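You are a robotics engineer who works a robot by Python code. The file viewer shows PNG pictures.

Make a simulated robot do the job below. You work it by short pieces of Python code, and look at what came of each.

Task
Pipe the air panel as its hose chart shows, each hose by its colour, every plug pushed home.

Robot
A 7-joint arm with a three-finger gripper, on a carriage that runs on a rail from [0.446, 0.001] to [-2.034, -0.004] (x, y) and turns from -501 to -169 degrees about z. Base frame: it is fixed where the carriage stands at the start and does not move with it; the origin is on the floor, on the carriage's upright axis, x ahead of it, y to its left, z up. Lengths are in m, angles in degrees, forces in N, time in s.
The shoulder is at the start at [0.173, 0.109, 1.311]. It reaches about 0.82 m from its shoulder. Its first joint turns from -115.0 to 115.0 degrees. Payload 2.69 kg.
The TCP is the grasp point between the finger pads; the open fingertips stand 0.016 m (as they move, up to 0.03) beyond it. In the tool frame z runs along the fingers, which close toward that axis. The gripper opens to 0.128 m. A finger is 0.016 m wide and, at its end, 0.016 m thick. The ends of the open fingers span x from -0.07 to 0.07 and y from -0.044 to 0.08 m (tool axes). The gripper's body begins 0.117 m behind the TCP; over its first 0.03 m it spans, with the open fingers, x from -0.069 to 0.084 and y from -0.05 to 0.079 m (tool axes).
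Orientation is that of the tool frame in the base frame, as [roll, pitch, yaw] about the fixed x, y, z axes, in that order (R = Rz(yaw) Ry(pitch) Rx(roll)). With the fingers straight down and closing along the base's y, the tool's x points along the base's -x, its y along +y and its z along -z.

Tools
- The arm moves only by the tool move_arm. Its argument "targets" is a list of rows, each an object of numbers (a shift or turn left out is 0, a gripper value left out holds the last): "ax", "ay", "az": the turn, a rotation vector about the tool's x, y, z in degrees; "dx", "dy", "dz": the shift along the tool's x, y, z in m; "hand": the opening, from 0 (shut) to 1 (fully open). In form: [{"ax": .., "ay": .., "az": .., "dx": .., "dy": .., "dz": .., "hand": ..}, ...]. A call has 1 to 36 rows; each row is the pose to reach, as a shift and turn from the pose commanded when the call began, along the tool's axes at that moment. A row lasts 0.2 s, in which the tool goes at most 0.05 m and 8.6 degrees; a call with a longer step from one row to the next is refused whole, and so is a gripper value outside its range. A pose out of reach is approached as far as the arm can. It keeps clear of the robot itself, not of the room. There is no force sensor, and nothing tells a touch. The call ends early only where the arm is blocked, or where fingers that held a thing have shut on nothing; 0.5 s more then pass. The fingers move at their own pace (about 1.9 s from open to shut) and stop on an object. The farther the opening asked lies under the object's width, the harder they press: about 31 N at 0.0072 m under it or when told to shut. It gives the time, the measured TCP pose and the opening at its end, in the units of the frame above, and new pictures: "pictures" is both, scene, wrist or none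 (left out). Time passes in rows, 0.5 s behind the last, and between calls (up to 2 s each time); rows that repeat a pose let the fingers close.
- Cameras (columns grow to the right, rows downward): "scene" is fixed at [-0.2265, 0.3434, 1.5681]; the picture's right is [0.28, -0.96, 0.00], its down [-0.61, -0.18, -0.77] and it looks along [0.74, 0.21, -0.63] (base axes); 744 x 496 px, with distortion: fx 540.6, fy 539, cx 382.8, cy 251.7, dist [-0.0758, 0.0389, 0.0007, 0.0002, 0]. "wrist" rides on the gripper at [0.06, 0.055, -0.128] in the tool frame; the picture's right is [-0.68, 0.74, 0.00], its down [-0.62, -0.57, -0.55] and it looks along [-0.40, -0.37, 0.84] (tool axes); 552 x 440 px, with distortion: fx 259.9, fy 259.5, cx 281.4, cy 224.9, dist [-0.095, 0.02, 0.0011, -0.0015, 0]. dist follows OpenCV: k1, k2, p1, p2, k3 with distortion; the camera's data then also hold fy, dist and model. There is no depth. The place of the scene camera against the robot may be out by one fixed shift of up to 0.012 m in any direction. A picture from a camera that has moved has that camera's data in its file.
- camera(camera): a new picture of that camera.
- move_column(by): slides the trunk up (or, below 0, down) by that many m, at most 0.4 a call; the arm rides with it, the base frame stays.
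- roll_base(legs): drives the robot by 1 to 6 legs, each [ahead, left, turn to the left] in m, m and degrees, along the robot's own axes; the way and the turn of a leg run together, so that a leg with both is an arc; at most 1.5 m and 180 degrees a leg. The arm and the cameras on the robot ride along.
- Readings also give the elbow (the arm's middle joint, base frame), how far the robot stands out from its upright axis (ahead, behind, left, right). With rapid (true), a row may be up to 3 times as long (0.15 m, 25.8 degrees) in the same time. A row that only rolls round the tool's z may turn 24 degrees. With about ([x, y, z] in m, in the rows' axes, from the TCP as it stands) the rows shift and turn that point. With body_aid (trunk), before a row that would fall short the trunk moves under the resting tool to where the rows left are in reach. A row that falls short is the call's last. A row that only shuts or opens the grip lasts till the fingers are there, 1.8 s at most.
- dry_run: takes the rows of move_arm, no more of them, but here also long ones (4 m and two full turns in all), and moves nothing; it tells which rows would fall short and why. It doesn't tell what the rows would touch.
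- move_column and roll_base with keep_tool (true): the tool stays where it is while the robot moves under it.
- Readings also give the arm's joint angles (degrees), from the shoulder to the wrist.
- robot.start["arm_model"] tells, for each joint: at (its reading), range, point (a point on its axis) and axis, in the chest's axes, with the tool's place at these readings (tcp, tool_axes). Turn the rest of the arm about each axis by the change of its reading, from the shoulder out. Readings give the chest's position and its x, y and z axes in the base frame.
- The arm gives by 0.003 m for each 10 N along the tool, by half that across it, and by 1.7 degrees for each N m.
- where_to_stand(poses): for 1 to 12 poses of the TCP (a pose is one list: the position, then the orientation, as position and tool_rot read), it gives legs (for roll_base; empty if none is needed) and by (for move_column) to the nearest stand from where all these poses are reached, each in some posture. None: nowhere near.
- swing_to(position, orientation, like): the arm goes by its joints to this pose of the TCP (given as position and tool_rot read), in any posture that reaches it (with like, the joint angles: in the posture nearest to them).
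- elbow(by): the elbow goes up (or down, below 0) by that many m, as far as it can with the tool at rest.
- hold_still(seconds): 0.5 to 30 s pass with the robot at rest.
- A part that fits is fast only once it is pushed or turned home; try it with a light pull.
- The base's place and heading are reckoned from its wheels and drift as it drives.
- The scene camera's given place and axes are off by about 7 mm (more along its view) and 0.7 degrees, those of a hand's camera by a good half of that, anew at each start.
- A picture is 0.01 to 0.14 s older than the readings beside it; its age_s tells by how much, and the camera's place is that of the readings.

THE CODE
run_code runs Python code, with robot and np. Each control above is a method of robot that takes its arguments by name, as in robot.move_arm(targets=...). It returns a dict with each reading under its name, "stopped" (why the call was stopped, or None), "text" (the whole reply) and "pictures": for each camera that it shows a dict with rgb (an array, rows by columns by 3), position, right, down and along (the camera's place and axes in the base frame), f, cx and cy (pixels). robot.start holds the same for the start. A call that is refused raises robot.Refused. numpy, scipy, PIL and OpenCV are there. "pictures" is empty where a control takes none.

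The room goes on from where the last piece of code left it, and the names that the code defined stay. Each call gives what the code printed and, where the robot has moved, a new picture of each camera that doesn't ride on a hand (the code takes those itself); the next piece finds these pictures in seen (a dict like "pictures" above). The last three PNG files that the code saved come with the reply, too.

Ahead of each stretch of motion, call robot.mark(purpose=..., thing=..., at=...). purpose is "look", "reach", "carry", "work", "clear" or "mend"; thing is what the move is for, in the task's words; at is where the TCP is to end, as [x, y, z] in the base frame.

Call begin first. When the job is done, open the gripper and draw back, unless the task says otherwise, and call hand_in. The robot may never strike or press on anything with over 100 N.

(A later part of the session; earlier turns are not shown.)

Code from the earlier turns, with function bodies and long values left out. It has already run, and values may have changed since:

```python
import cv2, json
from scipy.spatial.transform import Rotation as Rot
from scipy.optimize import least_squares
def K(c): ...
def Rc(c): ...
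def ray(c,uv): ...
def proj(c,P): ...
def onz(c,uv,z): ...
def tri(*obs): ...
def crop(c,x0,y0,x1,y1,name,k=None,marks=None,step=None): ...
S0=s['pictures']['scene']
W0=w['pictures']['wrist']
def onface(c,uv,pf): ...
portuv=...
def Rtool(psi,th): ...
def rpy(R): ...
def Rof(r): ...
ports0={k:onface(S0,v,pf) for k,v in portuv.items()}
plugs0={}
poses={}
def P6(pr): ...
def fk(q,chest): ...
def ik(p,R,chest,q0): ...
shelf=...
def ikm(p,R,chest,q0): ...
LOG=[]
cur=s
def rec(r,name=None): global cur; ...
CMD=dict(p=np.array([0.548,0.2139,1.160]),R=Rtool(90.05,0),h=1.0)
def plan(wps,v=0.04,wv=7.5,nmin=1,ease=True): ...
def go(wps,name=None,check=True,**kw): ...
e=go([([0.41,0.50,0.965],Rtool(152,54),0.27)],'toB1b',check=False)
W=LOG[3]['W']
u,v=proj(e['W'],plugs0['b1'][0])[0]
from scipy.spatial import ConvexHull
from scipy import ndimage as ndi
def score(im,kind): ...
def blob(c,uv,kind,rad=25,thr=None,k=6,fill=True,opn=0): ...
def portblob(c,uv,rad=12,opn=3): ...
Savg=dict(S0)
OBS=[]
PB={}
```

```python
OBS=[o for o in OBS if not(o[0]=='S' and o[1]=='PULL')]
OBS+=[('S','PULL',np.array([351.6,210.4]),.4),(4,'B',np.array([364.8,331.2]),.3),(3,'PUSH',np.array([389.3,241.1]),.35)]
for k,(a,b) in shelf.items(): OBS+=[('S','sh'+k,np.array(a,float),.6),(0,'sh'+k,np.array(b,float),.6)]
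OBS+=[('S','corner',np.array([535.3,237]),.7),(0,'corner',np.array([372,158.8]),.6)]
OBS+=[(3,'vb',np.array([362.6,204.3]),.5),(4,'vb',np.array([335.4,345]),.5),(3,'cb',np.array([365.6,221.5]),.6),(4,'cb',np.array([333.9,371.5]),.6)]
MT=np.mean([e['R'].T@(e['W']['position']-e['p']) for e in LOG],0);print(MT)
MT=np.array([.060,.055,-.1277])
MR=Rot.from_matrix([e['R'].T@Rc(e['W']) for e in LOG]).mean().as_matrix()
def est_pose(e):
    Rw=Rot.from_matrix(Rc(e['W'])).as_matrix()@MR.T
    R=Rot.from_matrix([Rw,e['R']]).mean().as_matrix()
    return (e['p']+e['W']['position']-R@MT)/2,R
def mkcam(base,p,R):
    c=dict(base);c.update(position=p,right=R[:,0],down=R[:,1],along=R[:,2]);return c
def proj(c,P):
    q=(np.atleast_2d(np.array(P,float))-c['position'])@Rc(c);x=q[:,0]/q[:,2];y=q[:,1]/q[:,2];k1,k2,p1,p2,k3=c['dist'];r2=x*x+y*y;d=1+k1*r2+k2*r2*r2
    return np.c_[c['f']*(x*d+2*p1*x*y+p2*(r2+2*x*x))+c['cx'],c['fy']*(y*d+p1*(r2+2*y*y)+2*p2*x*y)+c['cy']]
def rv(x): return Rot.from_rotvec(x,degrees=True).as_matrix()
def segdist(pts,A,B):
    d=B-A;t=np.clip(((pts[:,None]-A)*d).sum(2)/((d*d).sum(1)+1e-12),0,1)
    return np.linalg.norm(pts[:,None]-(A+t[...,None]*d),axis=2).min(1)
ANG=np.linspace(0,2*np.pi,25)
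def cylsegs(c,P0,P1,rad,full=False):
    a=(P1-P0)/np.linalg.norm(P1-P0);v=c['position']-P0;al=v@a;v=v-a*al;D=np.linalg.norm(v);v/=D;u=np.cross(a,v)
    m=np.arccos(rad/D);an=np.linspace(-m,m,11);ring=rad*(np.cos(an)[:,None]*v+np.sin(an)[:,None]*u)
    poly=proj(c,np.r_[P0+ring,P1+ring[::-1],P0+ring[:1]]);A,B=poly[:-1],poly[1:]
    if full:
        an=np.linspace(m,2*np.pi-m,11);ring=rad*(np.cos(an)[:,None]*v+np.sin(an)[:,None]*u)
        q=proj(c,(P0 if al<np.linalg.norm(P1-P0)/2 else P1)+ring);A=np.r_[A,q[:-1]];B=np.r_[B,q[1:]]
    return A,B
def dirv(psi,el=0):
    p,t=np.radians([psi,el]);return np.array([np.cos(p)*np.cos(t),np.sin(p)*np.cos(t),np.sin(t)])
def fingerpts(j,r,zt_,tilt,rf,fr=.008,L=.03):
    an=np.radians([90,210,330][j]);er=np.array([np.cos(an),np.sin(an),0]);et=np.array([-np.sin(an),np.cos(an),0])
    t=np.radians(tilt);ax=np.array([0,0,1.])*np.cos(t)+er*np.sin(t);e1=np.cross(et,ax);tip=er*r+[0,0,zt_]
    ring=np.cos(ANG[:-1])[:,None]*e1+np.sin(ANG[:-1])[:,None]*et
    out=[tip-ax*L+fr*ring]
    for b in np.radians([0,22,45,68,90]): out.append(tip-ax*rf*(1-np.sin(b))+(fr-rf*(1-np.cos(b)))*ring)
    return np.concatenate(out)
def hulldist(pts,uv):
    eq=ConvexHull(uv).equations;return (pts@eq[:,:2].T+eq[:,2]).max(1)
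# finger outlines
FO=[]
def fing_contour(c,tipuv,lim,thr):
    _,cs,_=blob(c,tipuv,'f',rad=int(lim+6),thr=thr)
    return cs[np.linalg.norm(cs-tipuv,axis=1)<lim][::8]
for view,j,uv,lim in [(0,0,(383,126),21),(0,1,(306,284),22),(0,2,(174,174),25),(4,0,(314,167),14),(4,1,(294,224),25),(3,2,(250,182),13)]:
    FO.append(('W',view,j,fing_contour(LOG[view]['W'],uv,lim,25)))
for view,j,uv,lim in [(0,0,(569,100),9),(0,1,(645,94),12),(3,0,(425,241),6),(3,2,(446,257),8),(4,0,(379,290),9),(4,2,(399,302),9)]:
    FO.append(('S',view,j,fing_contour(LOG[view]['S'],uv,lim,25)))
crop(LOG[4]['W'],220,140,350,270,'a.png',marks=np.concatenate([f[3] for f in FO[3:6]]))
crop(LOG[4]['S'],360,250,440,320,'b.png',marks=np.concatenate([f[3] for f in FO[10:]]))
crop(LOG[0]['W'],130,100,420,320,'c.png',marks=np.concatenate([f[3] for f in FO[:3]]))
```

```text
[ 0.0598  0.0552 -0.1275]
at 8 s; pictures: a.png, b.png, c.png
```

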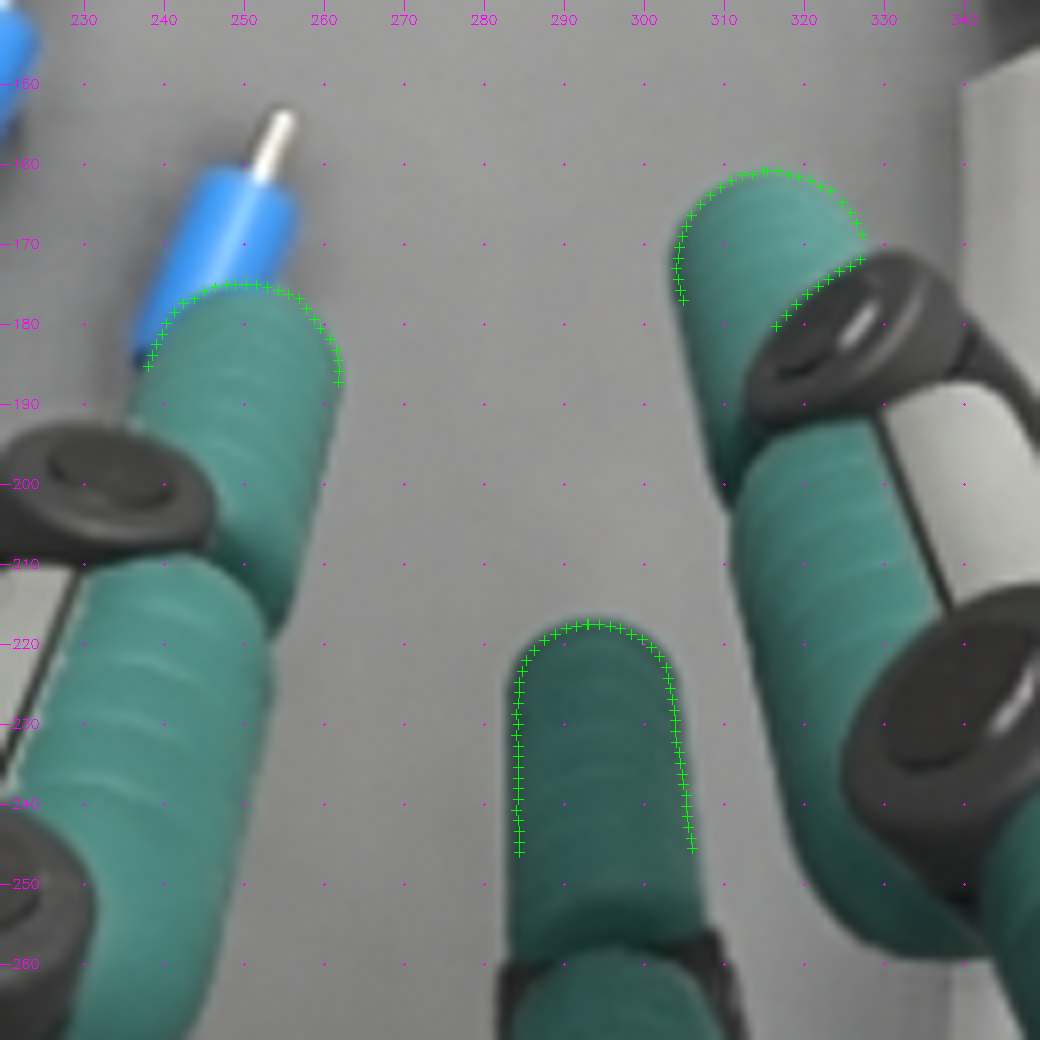

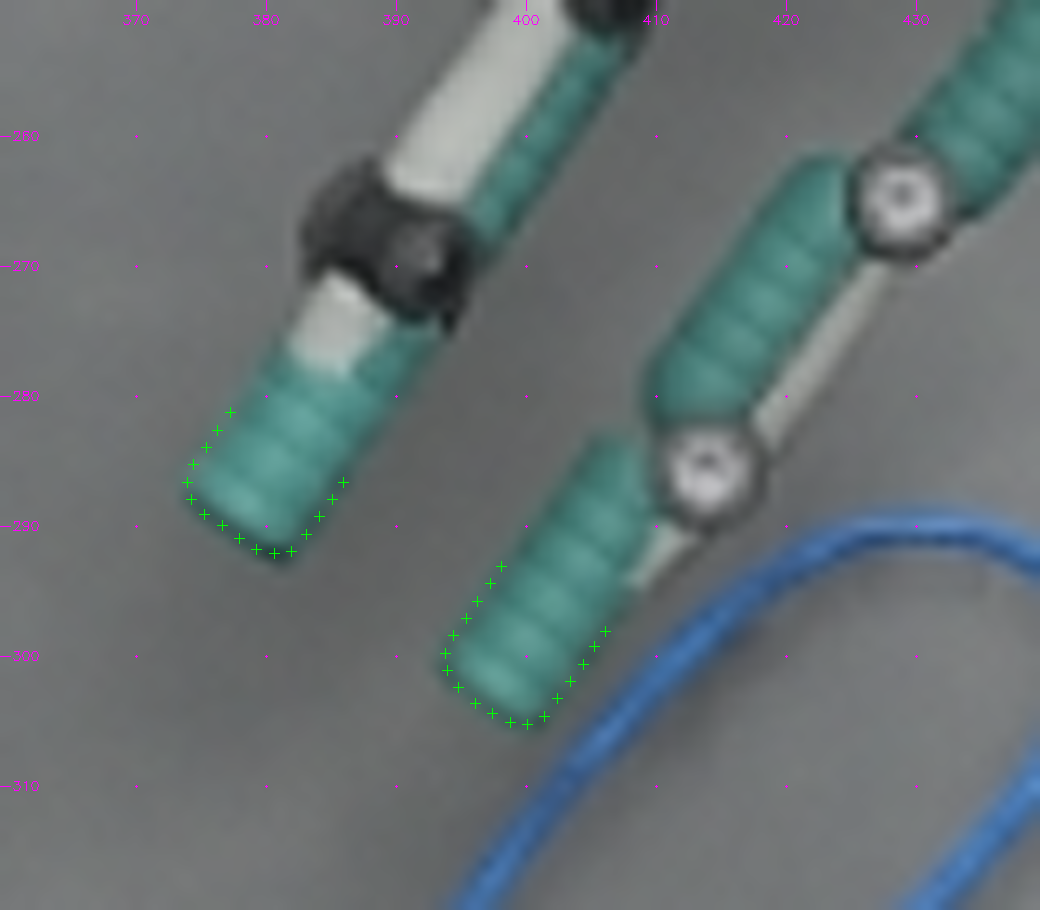

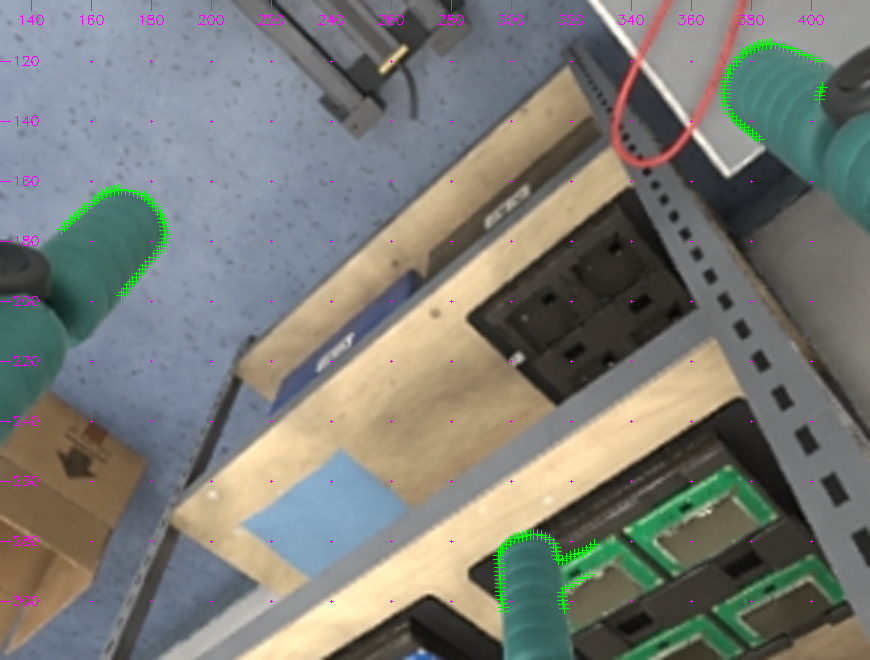

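```python
import time
FO[0]=FO[0][:3]+(FO[0][3][~((FO[0][3][:,0]>400)&(FO[0][3][:,1]>124))][::2],)
FO[1]=FO[1][:3]+(FO[1][3][FO[1][3][:,0]<315][::2],)
FO[2]=FO[2][:3]+(FO[2][3][::2],)
FO[3]=FO[3][:3]+(FO[3][3][~((FO[3][3][:,0]>312)&(FO[3][3][:,1]>170))][::2],)
FO[4]=FO[4][:3]+(FO[4][3][::2],)
FO[5]=FO[5][:3]+(FO[5][3][::2],)
X={'w':np.zeros(6),'s':np.zeros(6),'dim':np.array([8.,28.]),'zp':np.array([864.]),'rf':np.array([3.,8.]),'g128':np.array([72,16,0.]),'g34':np.array([25.2,29,0.])}
PRI={'w':(np.zeros(6),np.array([3,3,3,.4,.4,.4])),'s':(np.zeros(6),np.array([9,9,9,.7,.7,.7])),'g128':(np.array([72,16,0.]),np.array([.5,.5,2])),'g34':(np.array([25.2,29,0.]),np.array([.7,2,3])),'rf':(np.array([3.,8]),np.array([1,.2]))}
GK={0:'g128',3:'g34',4:'g34'}
EP={}
def addview(i):
    EP[i]=est_pose(LOG[i]);X['v%d'%i]=np.zeros(6);PRI['v%d'%i]=(np.zeros(6),np.array([.5,.5,.5,.05,.05,.05])*(2 if i==0 else 1))
for i in (0,2,3,4): addview(i)
def tpose(i,X_=None):
    X_=X_ or X
    if i not in EP: return est_pose(LOG[i])
    v=X_['v%d'%i];return EP[i][0]+v[:3]/1000,rv(v[3:])@EP[i][1]
def camat(p,R,X_=None,base=None):
    X_=X_ or X
    return mkcam(base or W0,p+R@(MT+X_['w'][:3]/1000),R@rv(X_['w'][3:])@MR)
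RS0=Rot.from_matrix(Rc(S0)).as_matrix()
def cam(i,X_=None,rgb=None):
    X_=X_ or X
    if i=='S':
        c=mkcam(S0,S0['position']+X_['s'][:3]/1000,rv(X_['s'][3:])@RS0)
        if rgb is not None: c['rgb']=rgb
        return c
    return camat(*tpose(i,X_),X_,LOG[i]['W'])
for nm in set(o[1] for o in OBS):
    ob=[(cam(o[0]),o[2]) for o in OBS if o[1]==nm]
    X['p_'+nm]=(tri(*ob)[0] if len(ob)>1 else ports0[nm])*1000
for k in set(k for _,k in PB):
    p,psi=plugs0[k];X['pl_'+k]=np.r_[(p+dirv(psi)*.008)[:2]*1000,psi]
X['face']=np.array([678.,0,900.])
def resid(X_,detail=False):
    C={i:cam(i,X_) for i in ['S']+list(EP)};out={}
    for k,(m,sg) in PRI.items(): out['pri',k]=(X_[k]-m)/sg
    for v,nm,uv,sg in OBS: out['o',v,nm]=(proj(C[v],X_['p_'+nm]/1000)[0]-uv)/sg
    for nm in portuv:
        P=X_['p_'+nm];f=X_['face'];out['face',nm]=np.array([P[1]-f[0]-np.radians(f[1])*(P[0]-400),P[2]-f[2]])/.2
    for (v,k),cs in PB.items():
        x=X_['pl_'+k];c0=np.r_[x[:2],X_['zp']]/1000;a=dirv(x[2])*X_['dim'][1]/2000
        out['pl',v,k]=segdist(cs[::16],*cylsegs(C[v],c0-a,c0+a,X_['dim'][0]/1000,full=(v=='S')))/.7
    for kind,v,j,cs in FO:
        g=X_[GK[v]];p,R=tpose(v,X_)
        P=fingerpts(j,g[0]/1000,g[1]/1000,g[2],X_['rf'][0]/1000,X_['rf'][1]/1000)@R.T+p
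        out['f',kind,v,j]=hulldist(cs,proj(C['S' if kind=='S' else v],P))/.8
    return out if detail else np.concatenate(list(out.values()))
def BA(show=True):
    keys=list(X);sz=np.cumsum([0]+[len(X[k]) for k in keys])
    x0=np.concatenate([X[k] for k in keys])
    un=lambda x:{k:(x+x0)[sz[i]:sz[i+1]] for i,k in enumerate(keys)}
    t=time.time()
    r=least_squares(lambda x:resid(un(x)),np.zeros(len(x0)),loss='soft_l1',f_scale=1.5,x_scale='jac',max_nfev=25,ftol=1e-4)
    X.update(un(r.x));sd=np.sqrt(np.diag(np.linalg.pinv(r.jac.T@r.jac)))
    print('cost',r.cost,len(r.fun),'time',time.time()-t,r.nfev)
    if show:
        for i,k in enumerate(keys):
            if not k.startswith('p_sh'): print(k,X[k].round(2),'+-',sd[sz[i]:sz[i+1]].round(2))
    print({k:round(float(np.sqrt(np.mean(v**2))),1) for k,v in resid(X,True).items() if np.sqrt(np.mean(v**2))>1})
BA()
```

```text
cost 56.76157229790563 738 time 19.880603313446045 21
w [ 0.28 -2.33 -1.52  0.31  0.3   0.12] +- [0.36 0.37 0.57 0.09 0.1  0.07]
s [  3.18 -18.56  -8.73   0.19   0.04   0.97] +- [1.84 1.68 1.96 0.1  0.1  0.09]
dim [ 6.85 28.13] +- [0.06 0.2 ]
zp [854.29] +- [0.84]
rf [2.2  7.54] +- [0.69 0.07]
g128 [71.8  16.04 -1.43] +- [0.25 0.45 0.83]
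g34 [25.26 29.99 -1.28] +- [0.2  0.56 1.73]
v0 [ 0.23 -0.6  -0.29 -0.03 -0.08 -0.07] +- [0.72 0.67 0.79 0.08 0.09 0.1 ]
v2 [ 0.02  0.09  0.09  0.01 -0.    0.  ] +- [0.44 0.45 0.49 0.05 0.05 0.05]
v3 [ 0.03  0.09  0.25 -0.02  0.01 -0.01] +- [0.36 0.35 0.39 0.05 0.05 0.04]
v4 [-0.12 -0.01 -0.23  0.02 -0.01  0.02] +- [0.4  0.4  0.42 0.05 0.05 0.04]
p_R2 [326.93 670.53 894.92] +- [0.77 0.88 0.86]
p_IN [192.85 670.17 894.92] +- [1.01 0.91 0.86]
p_A [447.83 670.83 894.87] +- [0.72 0.9  0.87]
p_corner [754.48 282.61 845.06] +- [2.97 1.23 3.6 ]
p_vb [516.39 670.22 852.5 ] +- [ 3.12 10.78 10.15]
p_R1 [278.77 670.41 894.87] +- [0.84 0.89 0.86]
p_PUSH [577.64 671.17 894.9 ] +- [0.88 0.96 0.87]
p_PULL [666.92 671.37 894.88] +- [1.78 1.05 0.88]
p_P [402.85 670.72 894.89] +- [0.72 0.89 0.87]
p_cb [545.78 666.21 855.73] +- [ 4.6  11.47 10.81]
p_B [492.73 670.96 894.84] +- [0.73 0.92 0.87]
pl_b1 [340.2  525.86 164.85] +- [0.7  0.67 1.58]
pl_r2 [592.71 390.95 121.91] +- [0.71 0.63 1.61]
pl_y1 [233.13 433.11 181.02] +- [0.81 0.55 0.79]
pl_y2 [233.47 392.72 180.5 ] +- [0.8  0.54 0.66]
pl_b2 [329.1  487.2  163.99] +- [0.64 0.57 0.86]
pl_r1 [627.43 411.01 121.23] +- [0.74 0.62 1.41]
face [670.71   0.15 894.89] +- [0.88 0.1  0.85]
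{('pri', 's'): 1.1, ('pri', 'rf'): 1.7}
at 8 s; pictures: none, as the robot has not moved
```

```python
for i in (3,4):
    p,R=tpose(i);print((p-LOG[i]['cp'])*1000,Rot.from_matrix(R@LOG[i]['cR'].T).as_rotvec(degrees=True))
w2=robot.camera(camera='wrist')['pictures']['wrist'];print(w2['position'],LOG[4]['W']['position'],portblob(w2,(365,156))[0],portblob(w2,(363,412))[0])
TH=65
TIP=np.array([0,-.0087,.030])   # midpoint of the two lower fingertips when they meet the plug
def grasp_pose(c0,psi,th=TH,back=.0025,dz=-.0003):
    R=Rtool(psi,th);return c0-dirv(psi)*back+[0,0,dz]-R@TIP,R
c0=np.r_[X['pl_b1'][:2],X['zp']]/1000;psi=164.5
gp,gR=grasp_pose(c0,psi);print(gp)
robot.mark(purpose='reach',thing='blue hose plug',at=[float(x) for x in gp])
e=go([(gp-dirv(psi)*.018+[0.0015,0,.022],gR,0.27)],'hoverB1')
crop(e['W'],0,0,552,440,'a.png',k=2)
crop(e['W'],190,100,350,260,'b.png',marks=proj(cam(len(LOG)-1),[c0+dirv(psi)*t for t in (-.014,0,.014,.028)]))
```

```text
[-1.2582 -0.7107 -1.5923] [-0.1733 -0.144  -0.0702]
[-2.1133  1.7905 -1.5684] [-0.2601  0.1678  0.2198]
[0.4432 0.4161 1.0836] [0.4432 0.4161 1.0836] [364.9717 155.8576] [362.5531 411.838 ]
[0.3653 0.5189 0.8746]
dry: every row is in reach
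# 5 hoverB1 t 9.5 stopped None [0.386, 0.5142, 0.9004] [115.6, -0.2, -106.4] gap 0.0339 q [-43.0, -1.3, 103.7, 22.0, 12.3, 118.4, -84.4] chest [0.1085, 0.0004, 1.2311]
  rows 3 err mm [1.9 0.1 3.8] deg [-0.36 -0.52 -0.9 ]
at 10 s; pictures: scene, a.png, b.png
```

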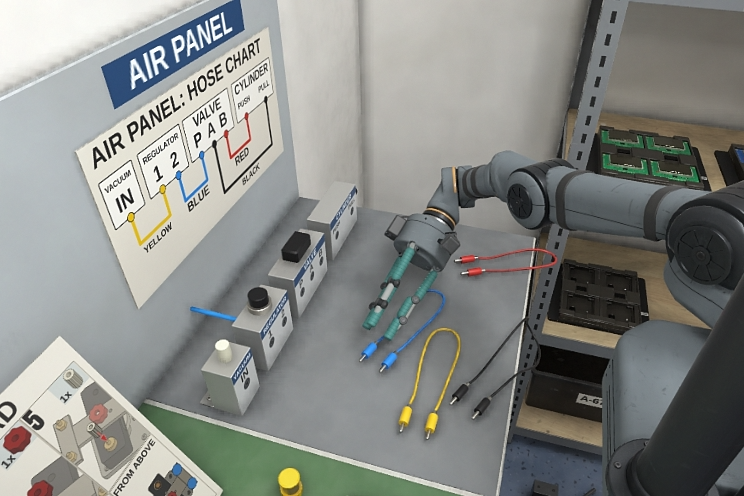

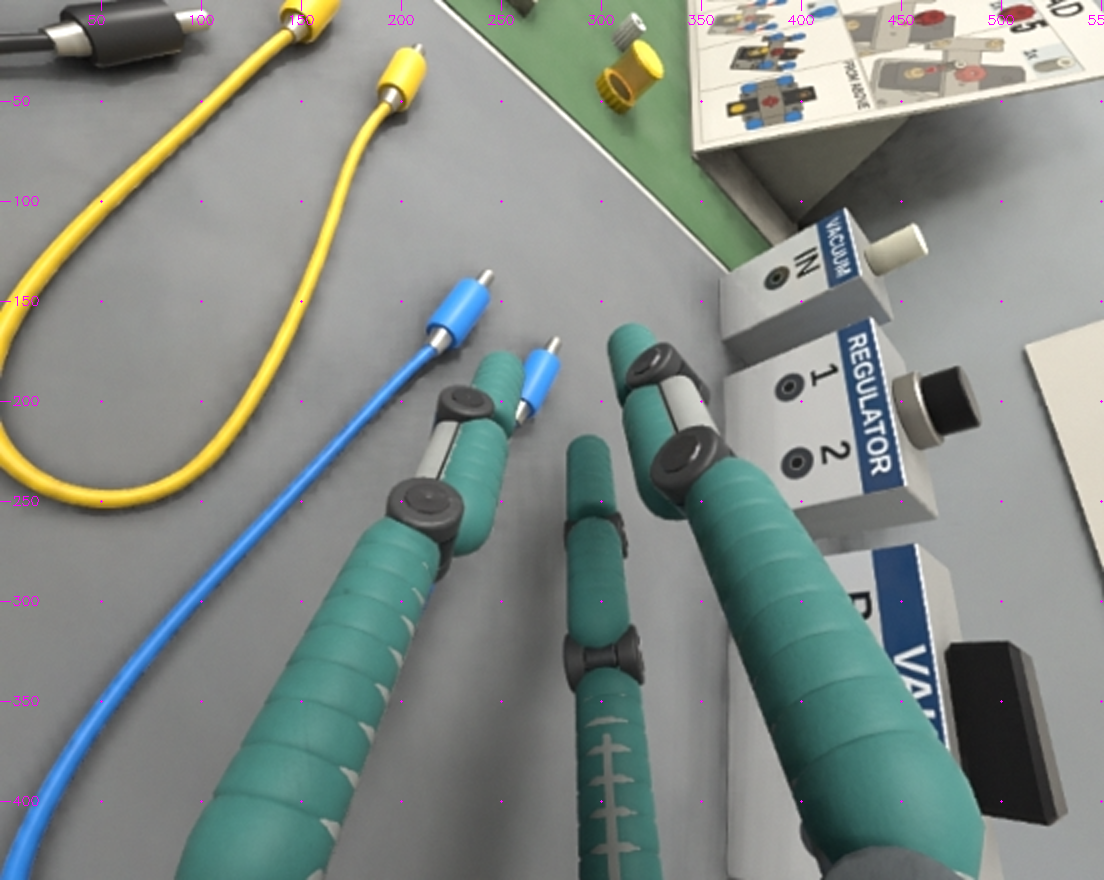

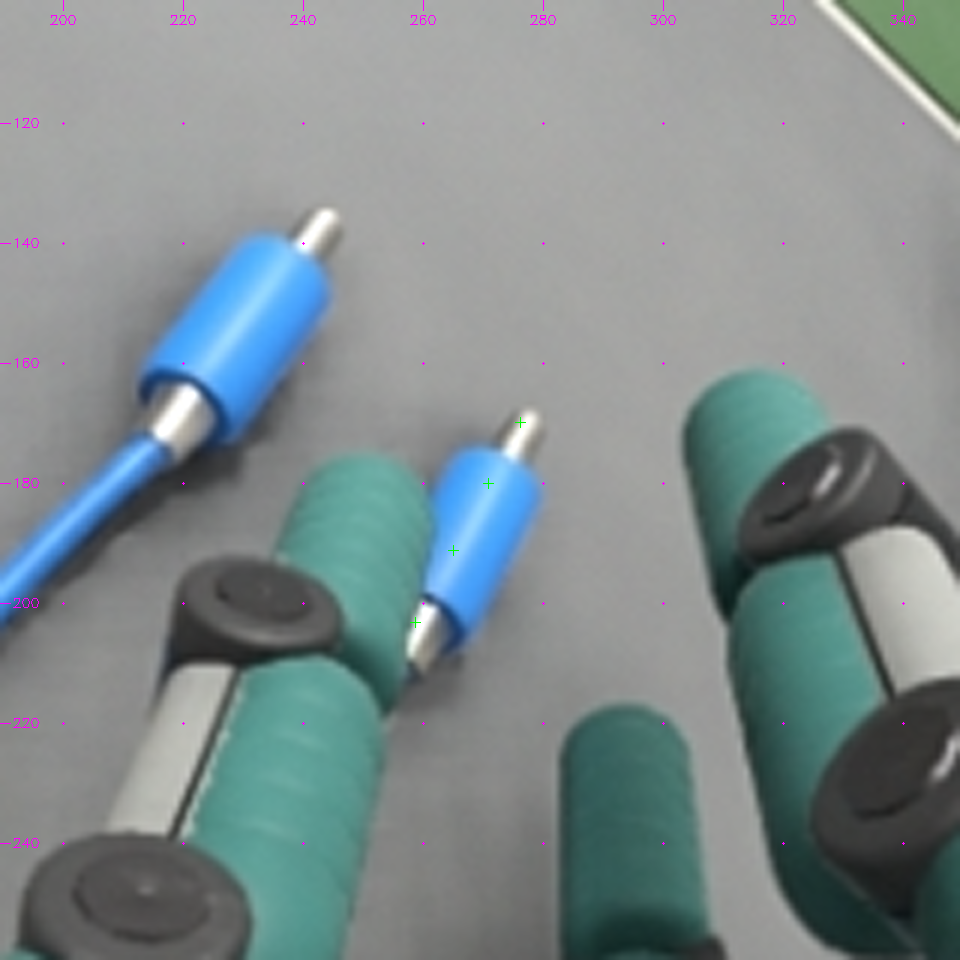

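```python
w2=robot.camera(camera='wrist');print(w2['text']);w2=w2['pictures']['wrist'];print(w2['position'],LOG[5]['W']['position'],portblob(w2,(395,193))[0],portblob(LOG[5]['W'],(395,193))[0])
for k,(p,psi_) in plugs0.items(): poses[k]=grasp_pose(p+dirv(psi_)*.008+[0,-.007,-.01],psi_+1.5)
for k in portuv: poses[k]=grasp_pose(X['p_'+k]/1000-[0,.014,0],90)
poses['INb']=(poses['IN'][0]-[0,.05,0],poses['IN'][1])
for ch in ([0.1085,0,1.17],):
    print(ch)
    for k in ['b1','y2','k2','r2','IN','INb','P','PULL']:
        q,e=ikm(*poses[k],np.array(ch),np.array([-60,10,90,80,80,80,-80.]))
        pts=fk(q,np.array(ch))[2]
        print(k,q.round(0),round(e,1),'elbow',pts[3].round(2),'wrist',pts[5].round(2))
for i in range(6):
    a,b,_=fk(LOG[i]['q'],LOG[i]['chest']);p,R=tpose(i);print(i,(a-p)*1000,Rot.from_matrix(b@R.T).as_rotvec(degrees=True))
```

```text
taken
[0.4561 0.4323 1.0045] [0.4561 0.4323 1.0045] [394.3296 193.2055] [394.3352 193.2452]
[0.1085, 0, 1.17]
b1 [-37. -11.  91.  44.  19. 109. -85.] 0.0 elbow [0.48 0.31 1.13] wrist [0.61 0.45 0.99]
y2 [ -8. -55.  79.  77.  29.  92. -96.] 0.0 elbow [0.45 0.28 1.19] wrist [0.51 0.39 0.99]
k2 [ -59.   43.   72.  112.   19.   73. -113.] 0.0 elbow [0.52 0.21 1.23] wrist [0.54 0.22 0.99]
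r2 [  9. -32.  81.  70.  48.  84. -84.] 0.0 elbow [0.59 0.09 1.18] wrist [0.72 0.14 0.99]
IN [ -78.  -13.   64.  137.  149.  104. -122.] 0.0 elbow [0.19 0.43 1.26] wrist [0.19 0.38 1.03]
INb [ -95.   18.   68.  147.  126.  123. -140.] 0.0 elbow [0.22 0.43 1.24] wrist [0.19 0.33 1.03]
P [ -73.   23.   63.  120.  118.   80. -115.] 0.0 elbow [0.39 0.36 1.27] wrist [0.4  0.38 1.03]
PULL [-46.  12.  80.  58.  82.  57. -58.] 0.0 elbow [0.52 0.28 1.18] wrist [0.67 0.38 1.03]
0 [0.3493 1.2903 0.1916] [-0.0882  0.1145  0.0891]
1 [-0.6114 -0.5212 -1.0367] [-0.0751  0.034  -0.141 ]
2 [-1.406   0.3441 -0.0331] [-0.1199 -0.0048 -0.005 ]
3 [-0.0967 -0.3131 -0.2491] [ 0.0106  0.0718 -0.093 ]
4 [-0.2656 -0.491  -0.0889] [-0.0956  0.0491 -0.1455]
5 [-0.7001 -0.3693  0.6407] [ 0.0142 -0.0112 -0.1031]
at 10 s; pictures: none, as the robot has not moved
```

```python
LOG[5]['W']=w2
r=robot.move_column(by=-0.04,keep_tool=True);e=rec(r,'col2')
def notfinger(c,cs,rad=3):
    f=ndi.maximum_filter(score(c['rgb'],'f'),2*rad+1)
    ij=np.round(cs).astype(int);ij[:,0]=np.clip(ij[:,0],0,f.shape[1]-1);ij[:,1]=np.clip(ij[:,1],0,f.shape[0]-1)
    return cs[(f[ij[:,1],ij[:,0]]<22)&(cs[:,0]>1)&(cs[:,1]>1)]
def plugc(k): return np.r_[X['pl_'+k][:2],X['zp']]/1000
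for i in (5,6):
    addview(i);c=cam(i)
    for k in ('IN','R1','R2'):
        uv=proj(c,X['p_'+k]/1000)[0];m,cs,a=portblob(c,uv);print(i,k,uv,m,a);OBS.append((i,k,m,.2))
    for k in ('b1','b2','y1'):
        m,cs,a=blob(c,proj(c,plugc(k))[0],k[0],opn=4,rad=30);PB[i,k]=notfinger(c,cs)
    GK[i]='g34'
    p,R=tpose(i)
    for j in (2,):
        an=np.radians([90,210,330][j]);uv=proj(cam('S'),p+R@np.array([.0252*np.cos(an),.0252*np.sin(an),.027]))[0]
        FO.append(('S',i,j,fing_contour(LOG[i]['S'],uv,8,25)))
BA()
crop(LOG[6]['W'],190,100,350,260,'b.png',marks=proj(cam(6),[plugc(k)+dirv(X['pl_'+k][2])*t for t in (-.022,-.014,0,.014,.028) for k in ('b1','b2')]))
```

```text
# 6 col2 t 10.9 stopped None [0.386, 0.5141, 0.9006] [115.8, 0.0, -106.1] gap 0.0343 q [-43.7, -0.4, 90.6, 42.3, 14.9, 112.2, -87.1] chest [0.1089, -0.0012, 1.1927]
5 IN [387.7242 137.9653] [387.9628 138.6389] 101.77777777777777
5 R1 [394.1346 192.1352] [394.3319 193.2087] 153.61111111111111
5 R2 [398.0792 229.8521] [398.1665 231.0986] 195.88888888888889
6 IN [388.1908 139.141 ] [388.1536 139.8194] 98.8611111111111
6 R1 [394.2868 193.2467] [394.2951 194.3194] 152.80555555555557
6 R2 [398.0146 230.9138] [397.9444 232.2101] 193.0
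cost 103.24107929532977 938 time 10.300575017929077 9
w [ 0.35 -2.09 -1.08  0.41  0.24  0.15] +- [0.31 0.34 0.53 0.08 0.09 0.07]
s [  3.65 -17.61  -8.48   0.13   0.06   0.94] +- [1.54 1.58 1.78 0.09 0.09 0.09]
dim [ 6.92 28.72] +- [0.05 0.17]
zp [854.24] +- [0.53]
rf [2.05 7.56] +- [0.68 0.06]
g128 [71.75 16.04 -1.56] +- [0.23 0.43 0.83]
g34 [25.23 29.88 -1.11] +- [0.19 0.51 1.57]
v0 [ 0.26 -0.25  0.03 -0.01 -0.07 -0.04] +- [0.72 0.64 0.76 0.07 0.09 0.09]
v2 [ 0.06  0.36  0.22  0.03 -0.01  0.  ] +- [0.44 0.49 0.52 0.05 0.05 0.05]
v3 [ 0.25  0.14  0.37 -0.03  0.01 -0.04] +- [0.34 0.31 0.36 0.05 0.05 0.04]
v4 [ 0.37 -0.04 -0.3  -0.01  0.01 -0.01] +- [0.32 0.29 0.3  0.04 0.04 0.04]
p_R2 [327.68 670.79 894.25] +- [0.66 0.62 0.54]
p_IN [193.53 670.42 894.23] +- [0.85 0.65 0.57]
p_A [448.54 671.06 894.23] +- [0.68 0.65 0.58]
p_corner [754.97 282.4  844.98] +- [2.93 1.2  3.53]
p_vb [517.17 670.26 851.96] +- [ 3.12 10.71 10.12]
p_R1 [279.51 670.68 894.22] +- [0.72 0.63 0.55]
p_PUSH [578.55 671.4  894.27] +- [0.82 0.72 0.58]
p_PULL [667.87 671.57 894.22] +- [1.74 0.82 0.59]
p_P [403.54 670.96 894.25] +- [0.67 0.63 0.58]
p_cb [546.55 666.15 855.29] +- [ 4.62 11.41 10.79]
p_B [493.47 671.18 894.2 ] +- [0.69 0.66 0.58]
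pl_b1 [340.54 525.98 164.26] +- [0.58 0.43 0.78]
pl_r2 [593.12 390.69 122.05] +- [0.66 0.58 1.63]
pl_y1 [233.84 433.31 180.73] +- [0.67 0.39 0.5 ]
pl_y2 [234.04 392.96 180.33] +- [0.66 0.41 0.64]
pl_b2 [329.74 487.21 164.24] +- [0.55 0.37 0.46]
pl_r1 [627.89 410.68 121.39] +- [0.67 0.55 1.43]
face [670.95   0.14 894.23] +- [0.62 0.09 0.55]
v5 [-0.33 -0.37 -0.13  0.01 -0.02  0.01] +- [0.35 0.31 0.32 0.04 0.05 0.04]
v6 [-0.48  0.   -0.13  0.02 -0.01  0.01] +- [0.35 0.3  0.32 0.04 0.05 0.04]
{('pri', 's'): 1.1, ('pri', 'rf'): 1.7, ('pl', 6, 'y1'): 1.1}
at 11 s; pictures: scene, b.png
```

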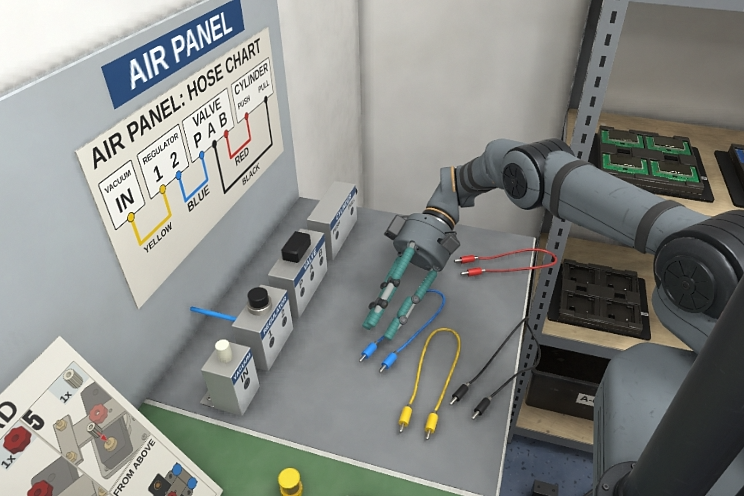

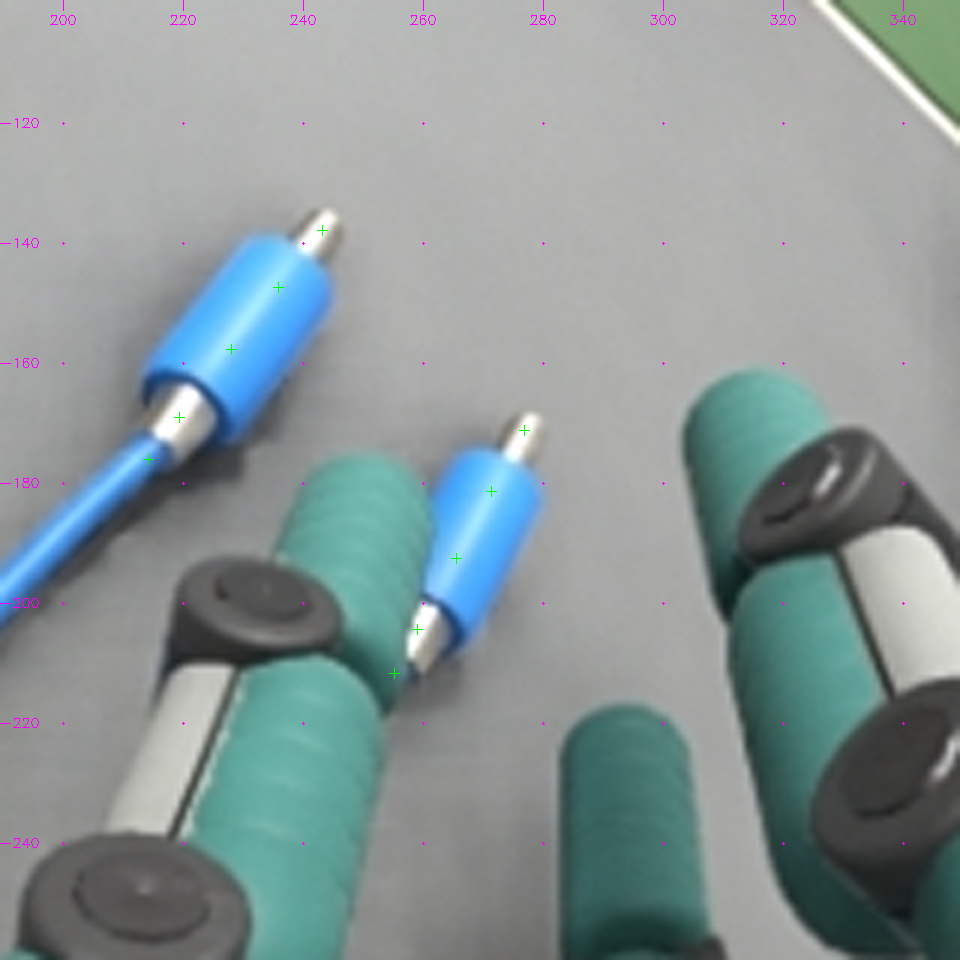

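```python
def localize(i,ports=None,extra=[],verbose=True,maxd=3.5):
    """refine the pose of view i from the ports it shows"""
    if i not in EP: addview(i)
    c=cam(i);obs=list(extra)
    for k in (ports if ports is not None else portuv):
        P=X['p_'+k]/1000;q=(P-c['position'])@Rc(c)
        if q[2]<.05 or np.hypot(q[0],q[1])/q[2]>1.4: continue
        uv=proj(c,P)[0];ring=proj(c,P+.0078*np.c_[np.cos(ANG),0*ANG,np.sin(ANG)])
        if ring.min()<3 or ring[:,0].max()>548 or ring[:,1].max()>436: continue
        A=ConvexHull(ring).volume
        try: m,cs,a=portblob(c,uv,rad=int(np.sqrt(A))+2)
        except Exception: continue
        mm=cv2.moments(ring.astype(np.float32));m=m-(np.array([mm['m10'],mm['m01']])/mm['m00']-uv)
        ok=abs(a/A-1)<.2 and np.linalg.norm(m-uv)<maxd
        if verbose and ok: print('   ',k,(m-uv).round(2),round(a/A,2))
        if ok: obs.append((P,m))
    key='v%d'%i
    def f(x):
        X_=dict(X);X_[key]=x;c=cam(i,X_)
        return np.concatenate([x/PRI[key][1]]+[(proj(c,P)[0]-m)/.2 for P,m in obs])
    r=least_squares(f,np.zeros(6),loss='soft_l1',f_scale=2);X[key]=r.x
    p,R=tpose(i)
    if verbose:
        print('  loc',r.x.round(2),'res',(r.fun[6:]*.2).round(2),'pose',p,rpy(R).round(2))
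        if 'cp' in LOG[i]: print('  vs cmd',((p-LOG[i]['cp'])*1000).round(2),Rot.from_matrix(R@LOG[i]['cR'].T).as_rotvec(degrees=True).round(2))
    return p,R
def rec(r,name=None):
    global cur
    cur=r
    pics={k:robot.camera(camera=k)['pictures'][k] for k in ('scene','wrist')}
    e=dict(name=name,p=np.array(r['position']),R=Rof(r['tool_rot']),gap=r['finger_gap'],q=np.array(r['joint angles']),W=pics['wrist'],S=pics['scene'],chest=np.array(r['chest position']))
    LOG.append(e);e['i']=len(LOG)-1
    print('#',len(LOG)-1,name,'t',r['time_s'],'stopped',r['stopped'],r['position'],r['tool_rot'],'gap',r['finger_gap'],'q',r['joint angles'],'chest',r['chest position'])
    return e
def run(rows,p,R,h,name):
    r=robot.move_arm(targets=rows)
    CMD.update(p=p,R=R,h=h)
    e=rec(r,name);e['cp']=p.copy();e['cR']=R.copy()
    if r['stopped'] or 'short' in r['text']: print(r['text'])
    print('  rows',len(rows),'err mm',((e['p']-p)*1000).round(1),'deg',Rot.from_matrix(e['R']@R.T).as_rotvec(degrees=True).round(2))
    return e
def go(wps,name=None,check=True,**kw):
    rows,p,R,h=plan(wps,**kw)
    if check:
        d=robot.dry_run(targets=rows)
        if check=='only' or 'every row is in reach' not in d['text']:
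            print('dry:',len(rows),d['text'])
            if check=='only': return
            raise RuntimeError('not in reach')
    return run(rows,p,R,h,name)
def rebase(i):
    p,R=tpose(i);CMD.update(p=p,R=R)
rebase(6)
gp,gR=grasp_pose(plugc('b1'),164.25)
e=go([(gp+[0,0,.004],gR,0.027/.128)],'lowB1',v=.012)
localize(e['i'])
crop(e['W'],200,120,350,270,'b.png',marks=proj(cam(e['i']),[plugc(k)+dirv(X['pl_'+k][2])*t for t in (-.0145,0,.0145,.031) for k in ('b1','b2')]))
crop(e['S'],340,290,440,390,'a.png')
```

```text
# 7 lowB1 t 11.9 stopped None [0.3662, 0.5198, 0.8779] [115.0, 0.2, -106.0] gap 0.0271 q [-45.0, -0.5, 93.7, 42.1, 17.7, 109.4, -87.5] chest [0.1089, -0.0014, 1.1927]
  rows 3 err mm [ 0.6  0.9 -0.6] deg [ 0.19 -0.05 -0.25]
  loc [0. 0. 0. 0. 0. 0.] res [] pose [0.3664 0.5201 0.8793] [ 114.89    0.2  -105.94]
  vs cmd [0.8  1.17 0.78] [ 0.22  0.05 -0.19]
at 12 s; pictures: scene, b.png, a.png
```

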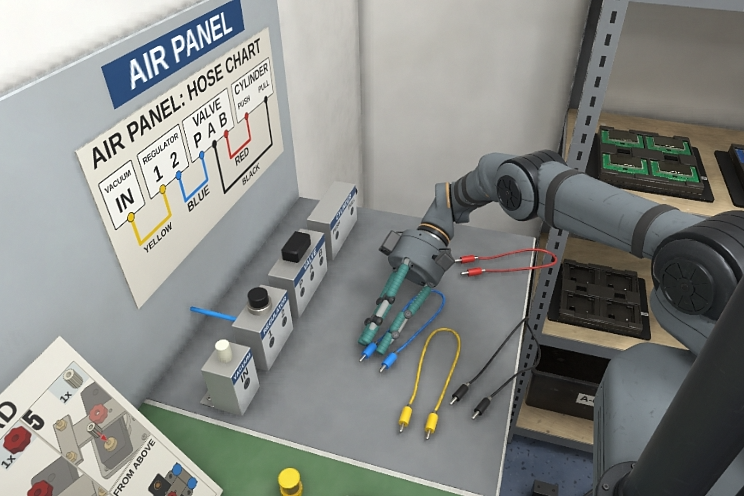

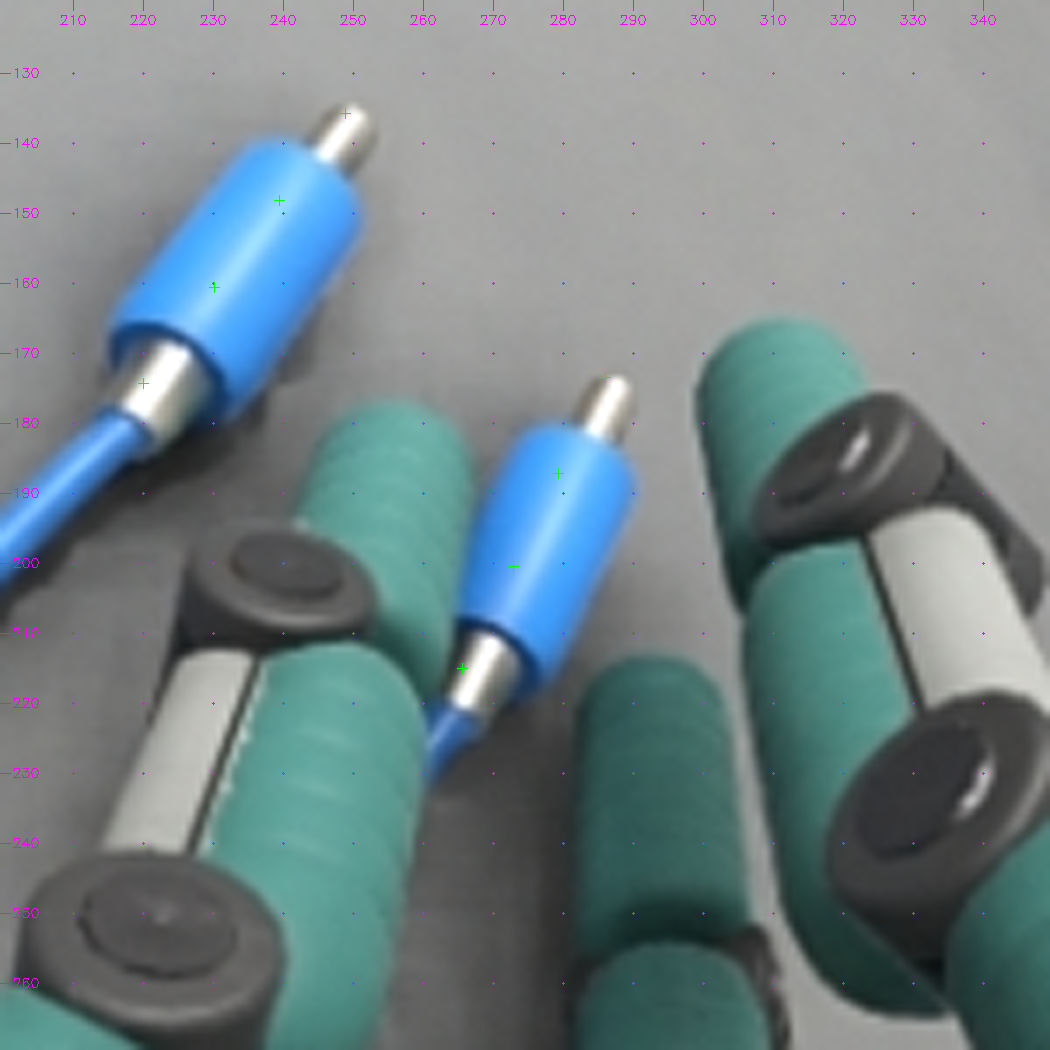

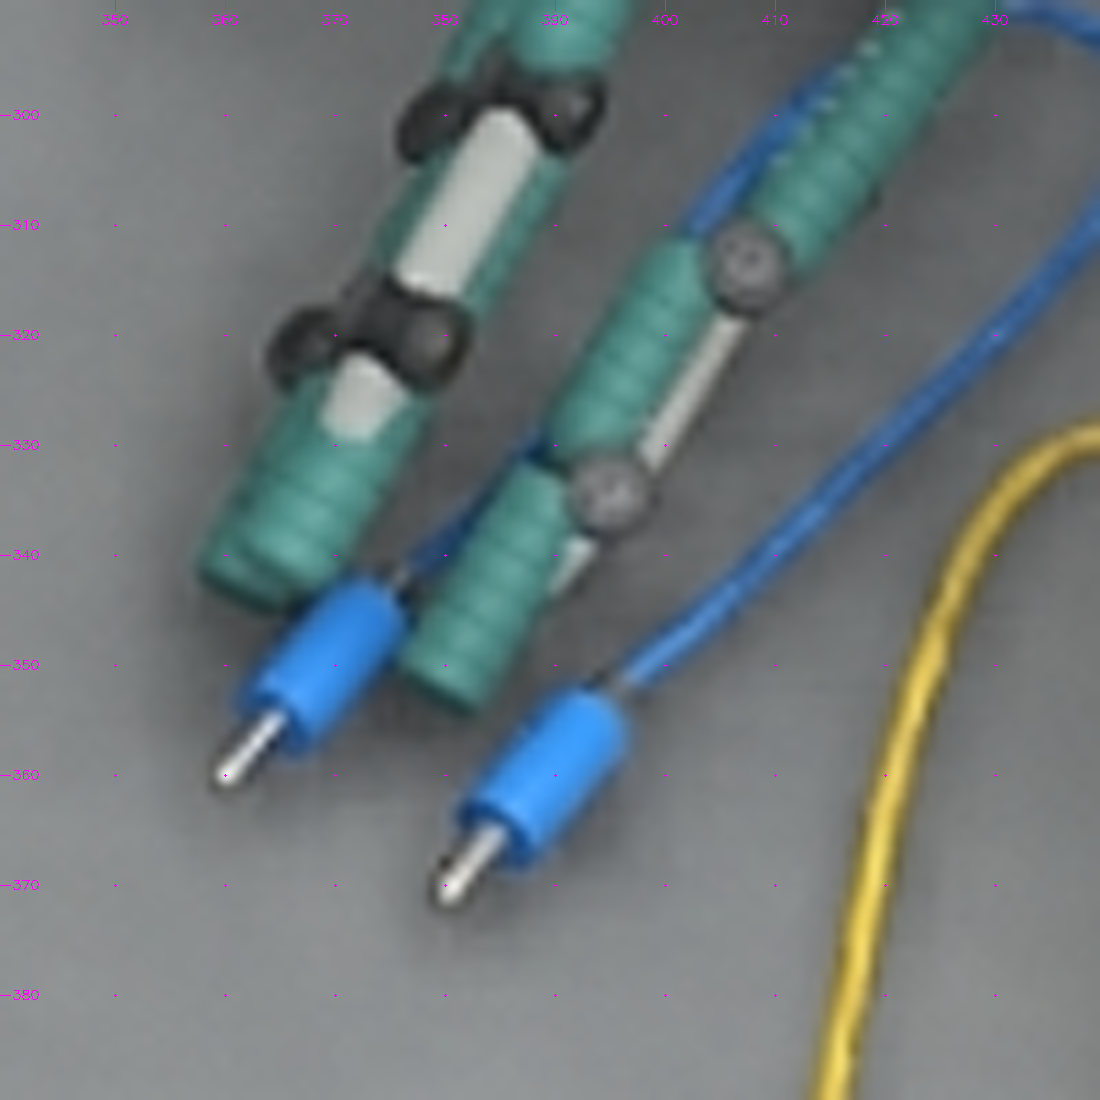

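```python
i=7;c=cam(i)
for k in ('IN','R1','R2'):
    P=X['p_'+k]/1000;uv=proj(c,P)[0];m,cs,a=portblob(c,uv);ring=proj(c,P+.0078*np.c_[np.cos(ANG),0*ANG,np.sin(ANG)])
    print(i,k,uv,m,a,7.8*np.sqrt(a/ConvexHull(ring).volume));OBS.append((i,k,m,.2))
for k in ('b1','b2'):
    m,cs,a=blob(c,proj(c,plugc(k))[0],k[0],opn=4,rad=35);PB[i,k]=notfinger(c,cs)
X['g27']=np.array([21.5,30,-1.]);PRI['g27']=(np.array([21.5,29.9,-1.]),np.array([.5,.4,2]));GK[7]='g27'
FO.append(('S',7,2,fing_contour(LOG[7]['S'],(380,351),9,25)))
FO.append(('W',7,2,fing_contour(LOG[7]['W'],(256,183),13,25)[::2]))
FO.append(('W',7,1,fing_contour(LOG[7]['W'],(293,219),25,25)[::2]))
BA(False)
for k in ('w','s','dim','zp','face','pl_b1','v7','g27'): print(k,X[k])
p,R=tpose(7);print((p-LOG[7]['cp'])*1000,rpy(R));print(R.T@(plugc('b1')-p)*1000,(p+R@TIP-plugc('b1'))*1000)
```

```text
7 IN [400.7085 141.5569] [401.479  141.8663] 122.30555555555556 8.923607780345586
7 R1 [409.9354 200.6257] [410.9336 201.0004] 194.9722222222222 9.017650161670694
7 R2 [415.7101 242.5309] [416.7653 242.8838] 249.2222222222222 8.95525979526437
cost 121.92310083911676 1066 time 8.551512956619263 7
{('pri', 's'): 1.1, ('pri', 'rf'): 1.9, ('pl', 6, 'y1'): 1.0}
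w [ 0.4068 -2.2219 -0.9376  0.3849  0.2489  0.1465]
s [  3.3599 -17.5886  -7.9766   0.1368   0.0794   0.9457]
dim [ 6.9272 28.8183]
zp [854.1509]
face [671.2278   0.1282 894.1632]
pl_b1 [340.3291 526.179  163.7285]
v7 [ 0.107  -1.0868 -0.3845 -0.0009 -0.007   0.0075]
g27 [21.4563 29.8236 -1.8489]
[0.9071 0.0876 0.3986] [ 114.897     0.1963 -105.9336]
[  0.3687 -11.0315  35.0149] [ 3.5275 -0.6387  4.2273]
at 12 s; pictures: none, as the robot has not moved
```

```python
import inspect
PR=.009
def localize(i,ports=None,extra=[],verbose=True,maxd=4.5):
    if i not in EP: addview(i)
    c=cam(i);obs=list(extra)
    for k in (ports if ports is not None else portuv):
        P=X['p_'+k]/1000;q=(P-c['position'])@Rc(c)
        if q[2]<.05 or np.hypot(q[0],q[1])/q[2]>1.4: continue
        uv=proj(c,P)[0];ring=proj(c,P+PR*np.c_[np.cos(ANG),0*ANG,np.sin(ANG)])
        if ring.min()<3 or ring[:,0].max()>548 or ring[:,1].max()>436: continue
        A=ConvexHull(ring).volume
        try: m,cs,a=portblob(c,uv,rad=int(np.sqrt(A))+2)
        except Exception: continue
        mm=cv2.moments(ring.astype(np.float32));m=m-(np.array([mm['m10'],mm['m01']])/mm['m00']-uv)
        ok=abs(a/A-1)<.1 and np.linalg.norm(m-uv)<maxd
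        if verbose and ok: print('   ',k,(m-uv).round(2),round(a/A,2))
        if ok: obs.append((P,m));LOG[i].setdefault('ports',{})[k]=m
    key='v%d'%i
    def f(x):
        X_=dict(X);X_[key]=x;c=cam(i,X_)
        return np.concatenate([x/PRI[key][1]]+[(proj(c,P)[0]-m)/.2 for P,m in obs])
    r=least_squares(f,np.zeros(6),loss='soft_l1',f_scale=2);X[key]=r.x
    p,R=tpose(i)
    if verbose:
        print('  loc',r.x.round(2),'res',(r.fun[6:]*.2).round(2),'pose',p,rpy(R).round(2))
        if 'cp' in LOG[i]: print('  vs cmd',((p-LOG[i]['cp'])*1000).round(2),Rot.from_matrix(R@LOG[i]['cR'].T).as_rotvec(degrees=True).round(2))
    return p,R
def row(p,R,h):
    d=CMD['R'].T@(p-CMD['p']);a=Rot.from_matrix(CMD['R'].T@R).as_rotvec(degrees=True)
    return dict(dx=float(d[0]),dy=float(d[1]),dz=float(d[2]),ax=float(a[0]),ay=float(a[1]),az=float(a[2]),hand=float(h))
def seq(L,name):
    return run([row(*l) for l in L],np.array(L[-1][0]),L[-1][1],L[-1][2],name)
rebase(7)
gp,gR=grasp_pose(plugc('b1'),164.0)
e=seq([(gp+[0,0,.002],gR,.0235/.128),(gp,gR,.020/.128),(gp,gR,.020/.128),(gp,gR,0)],'gripB1')
localize(e['i'])
crop(e['W'],200,120,350,270,'b.png',marks=proj(cam(e['i']),[plugc(k)+dirv(X['pl_'+k][2])*t for t in (-.0145,0,.0145,.031) for k in ('b1','b2')]))
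crop(e['S'],340,290,440,390,'a.png')
```

```text
# 8 gripB1 t 17.8 stopped None [0.3661, 0.519, 0.8752] [114.7, 0.0, -106.3] gap 0.0162 q [-45.1, -0.5, 94.4, 41.2, 17.9, 109.5, -87.2] chest [0.1091, -0.0017, 1.1927]
  rows 4 err mm [ 0.8 -0.   0.8] deg [ 0.08  0.29 -0.3 ]
    IN [-0.01 -0.13] 1.0
    R1 [-0.13  0.01] 1.01
    R2 [-0.23 -0.02] 1.0
  loc [ 0.01  0.13  0.09  0.   -0.01 -0.  ] res [-0.09  0.08  0.01 -0.05  0.09 -0.01] pose [0.3661 0.5195 0.876 ] [ 114.71    0.01 -106.25]
  vs cmd [0.81 0.54 1.61] [ 0.09  0.28 -0.25]
at 18 s; pictures: scene, b.png, a.png
```

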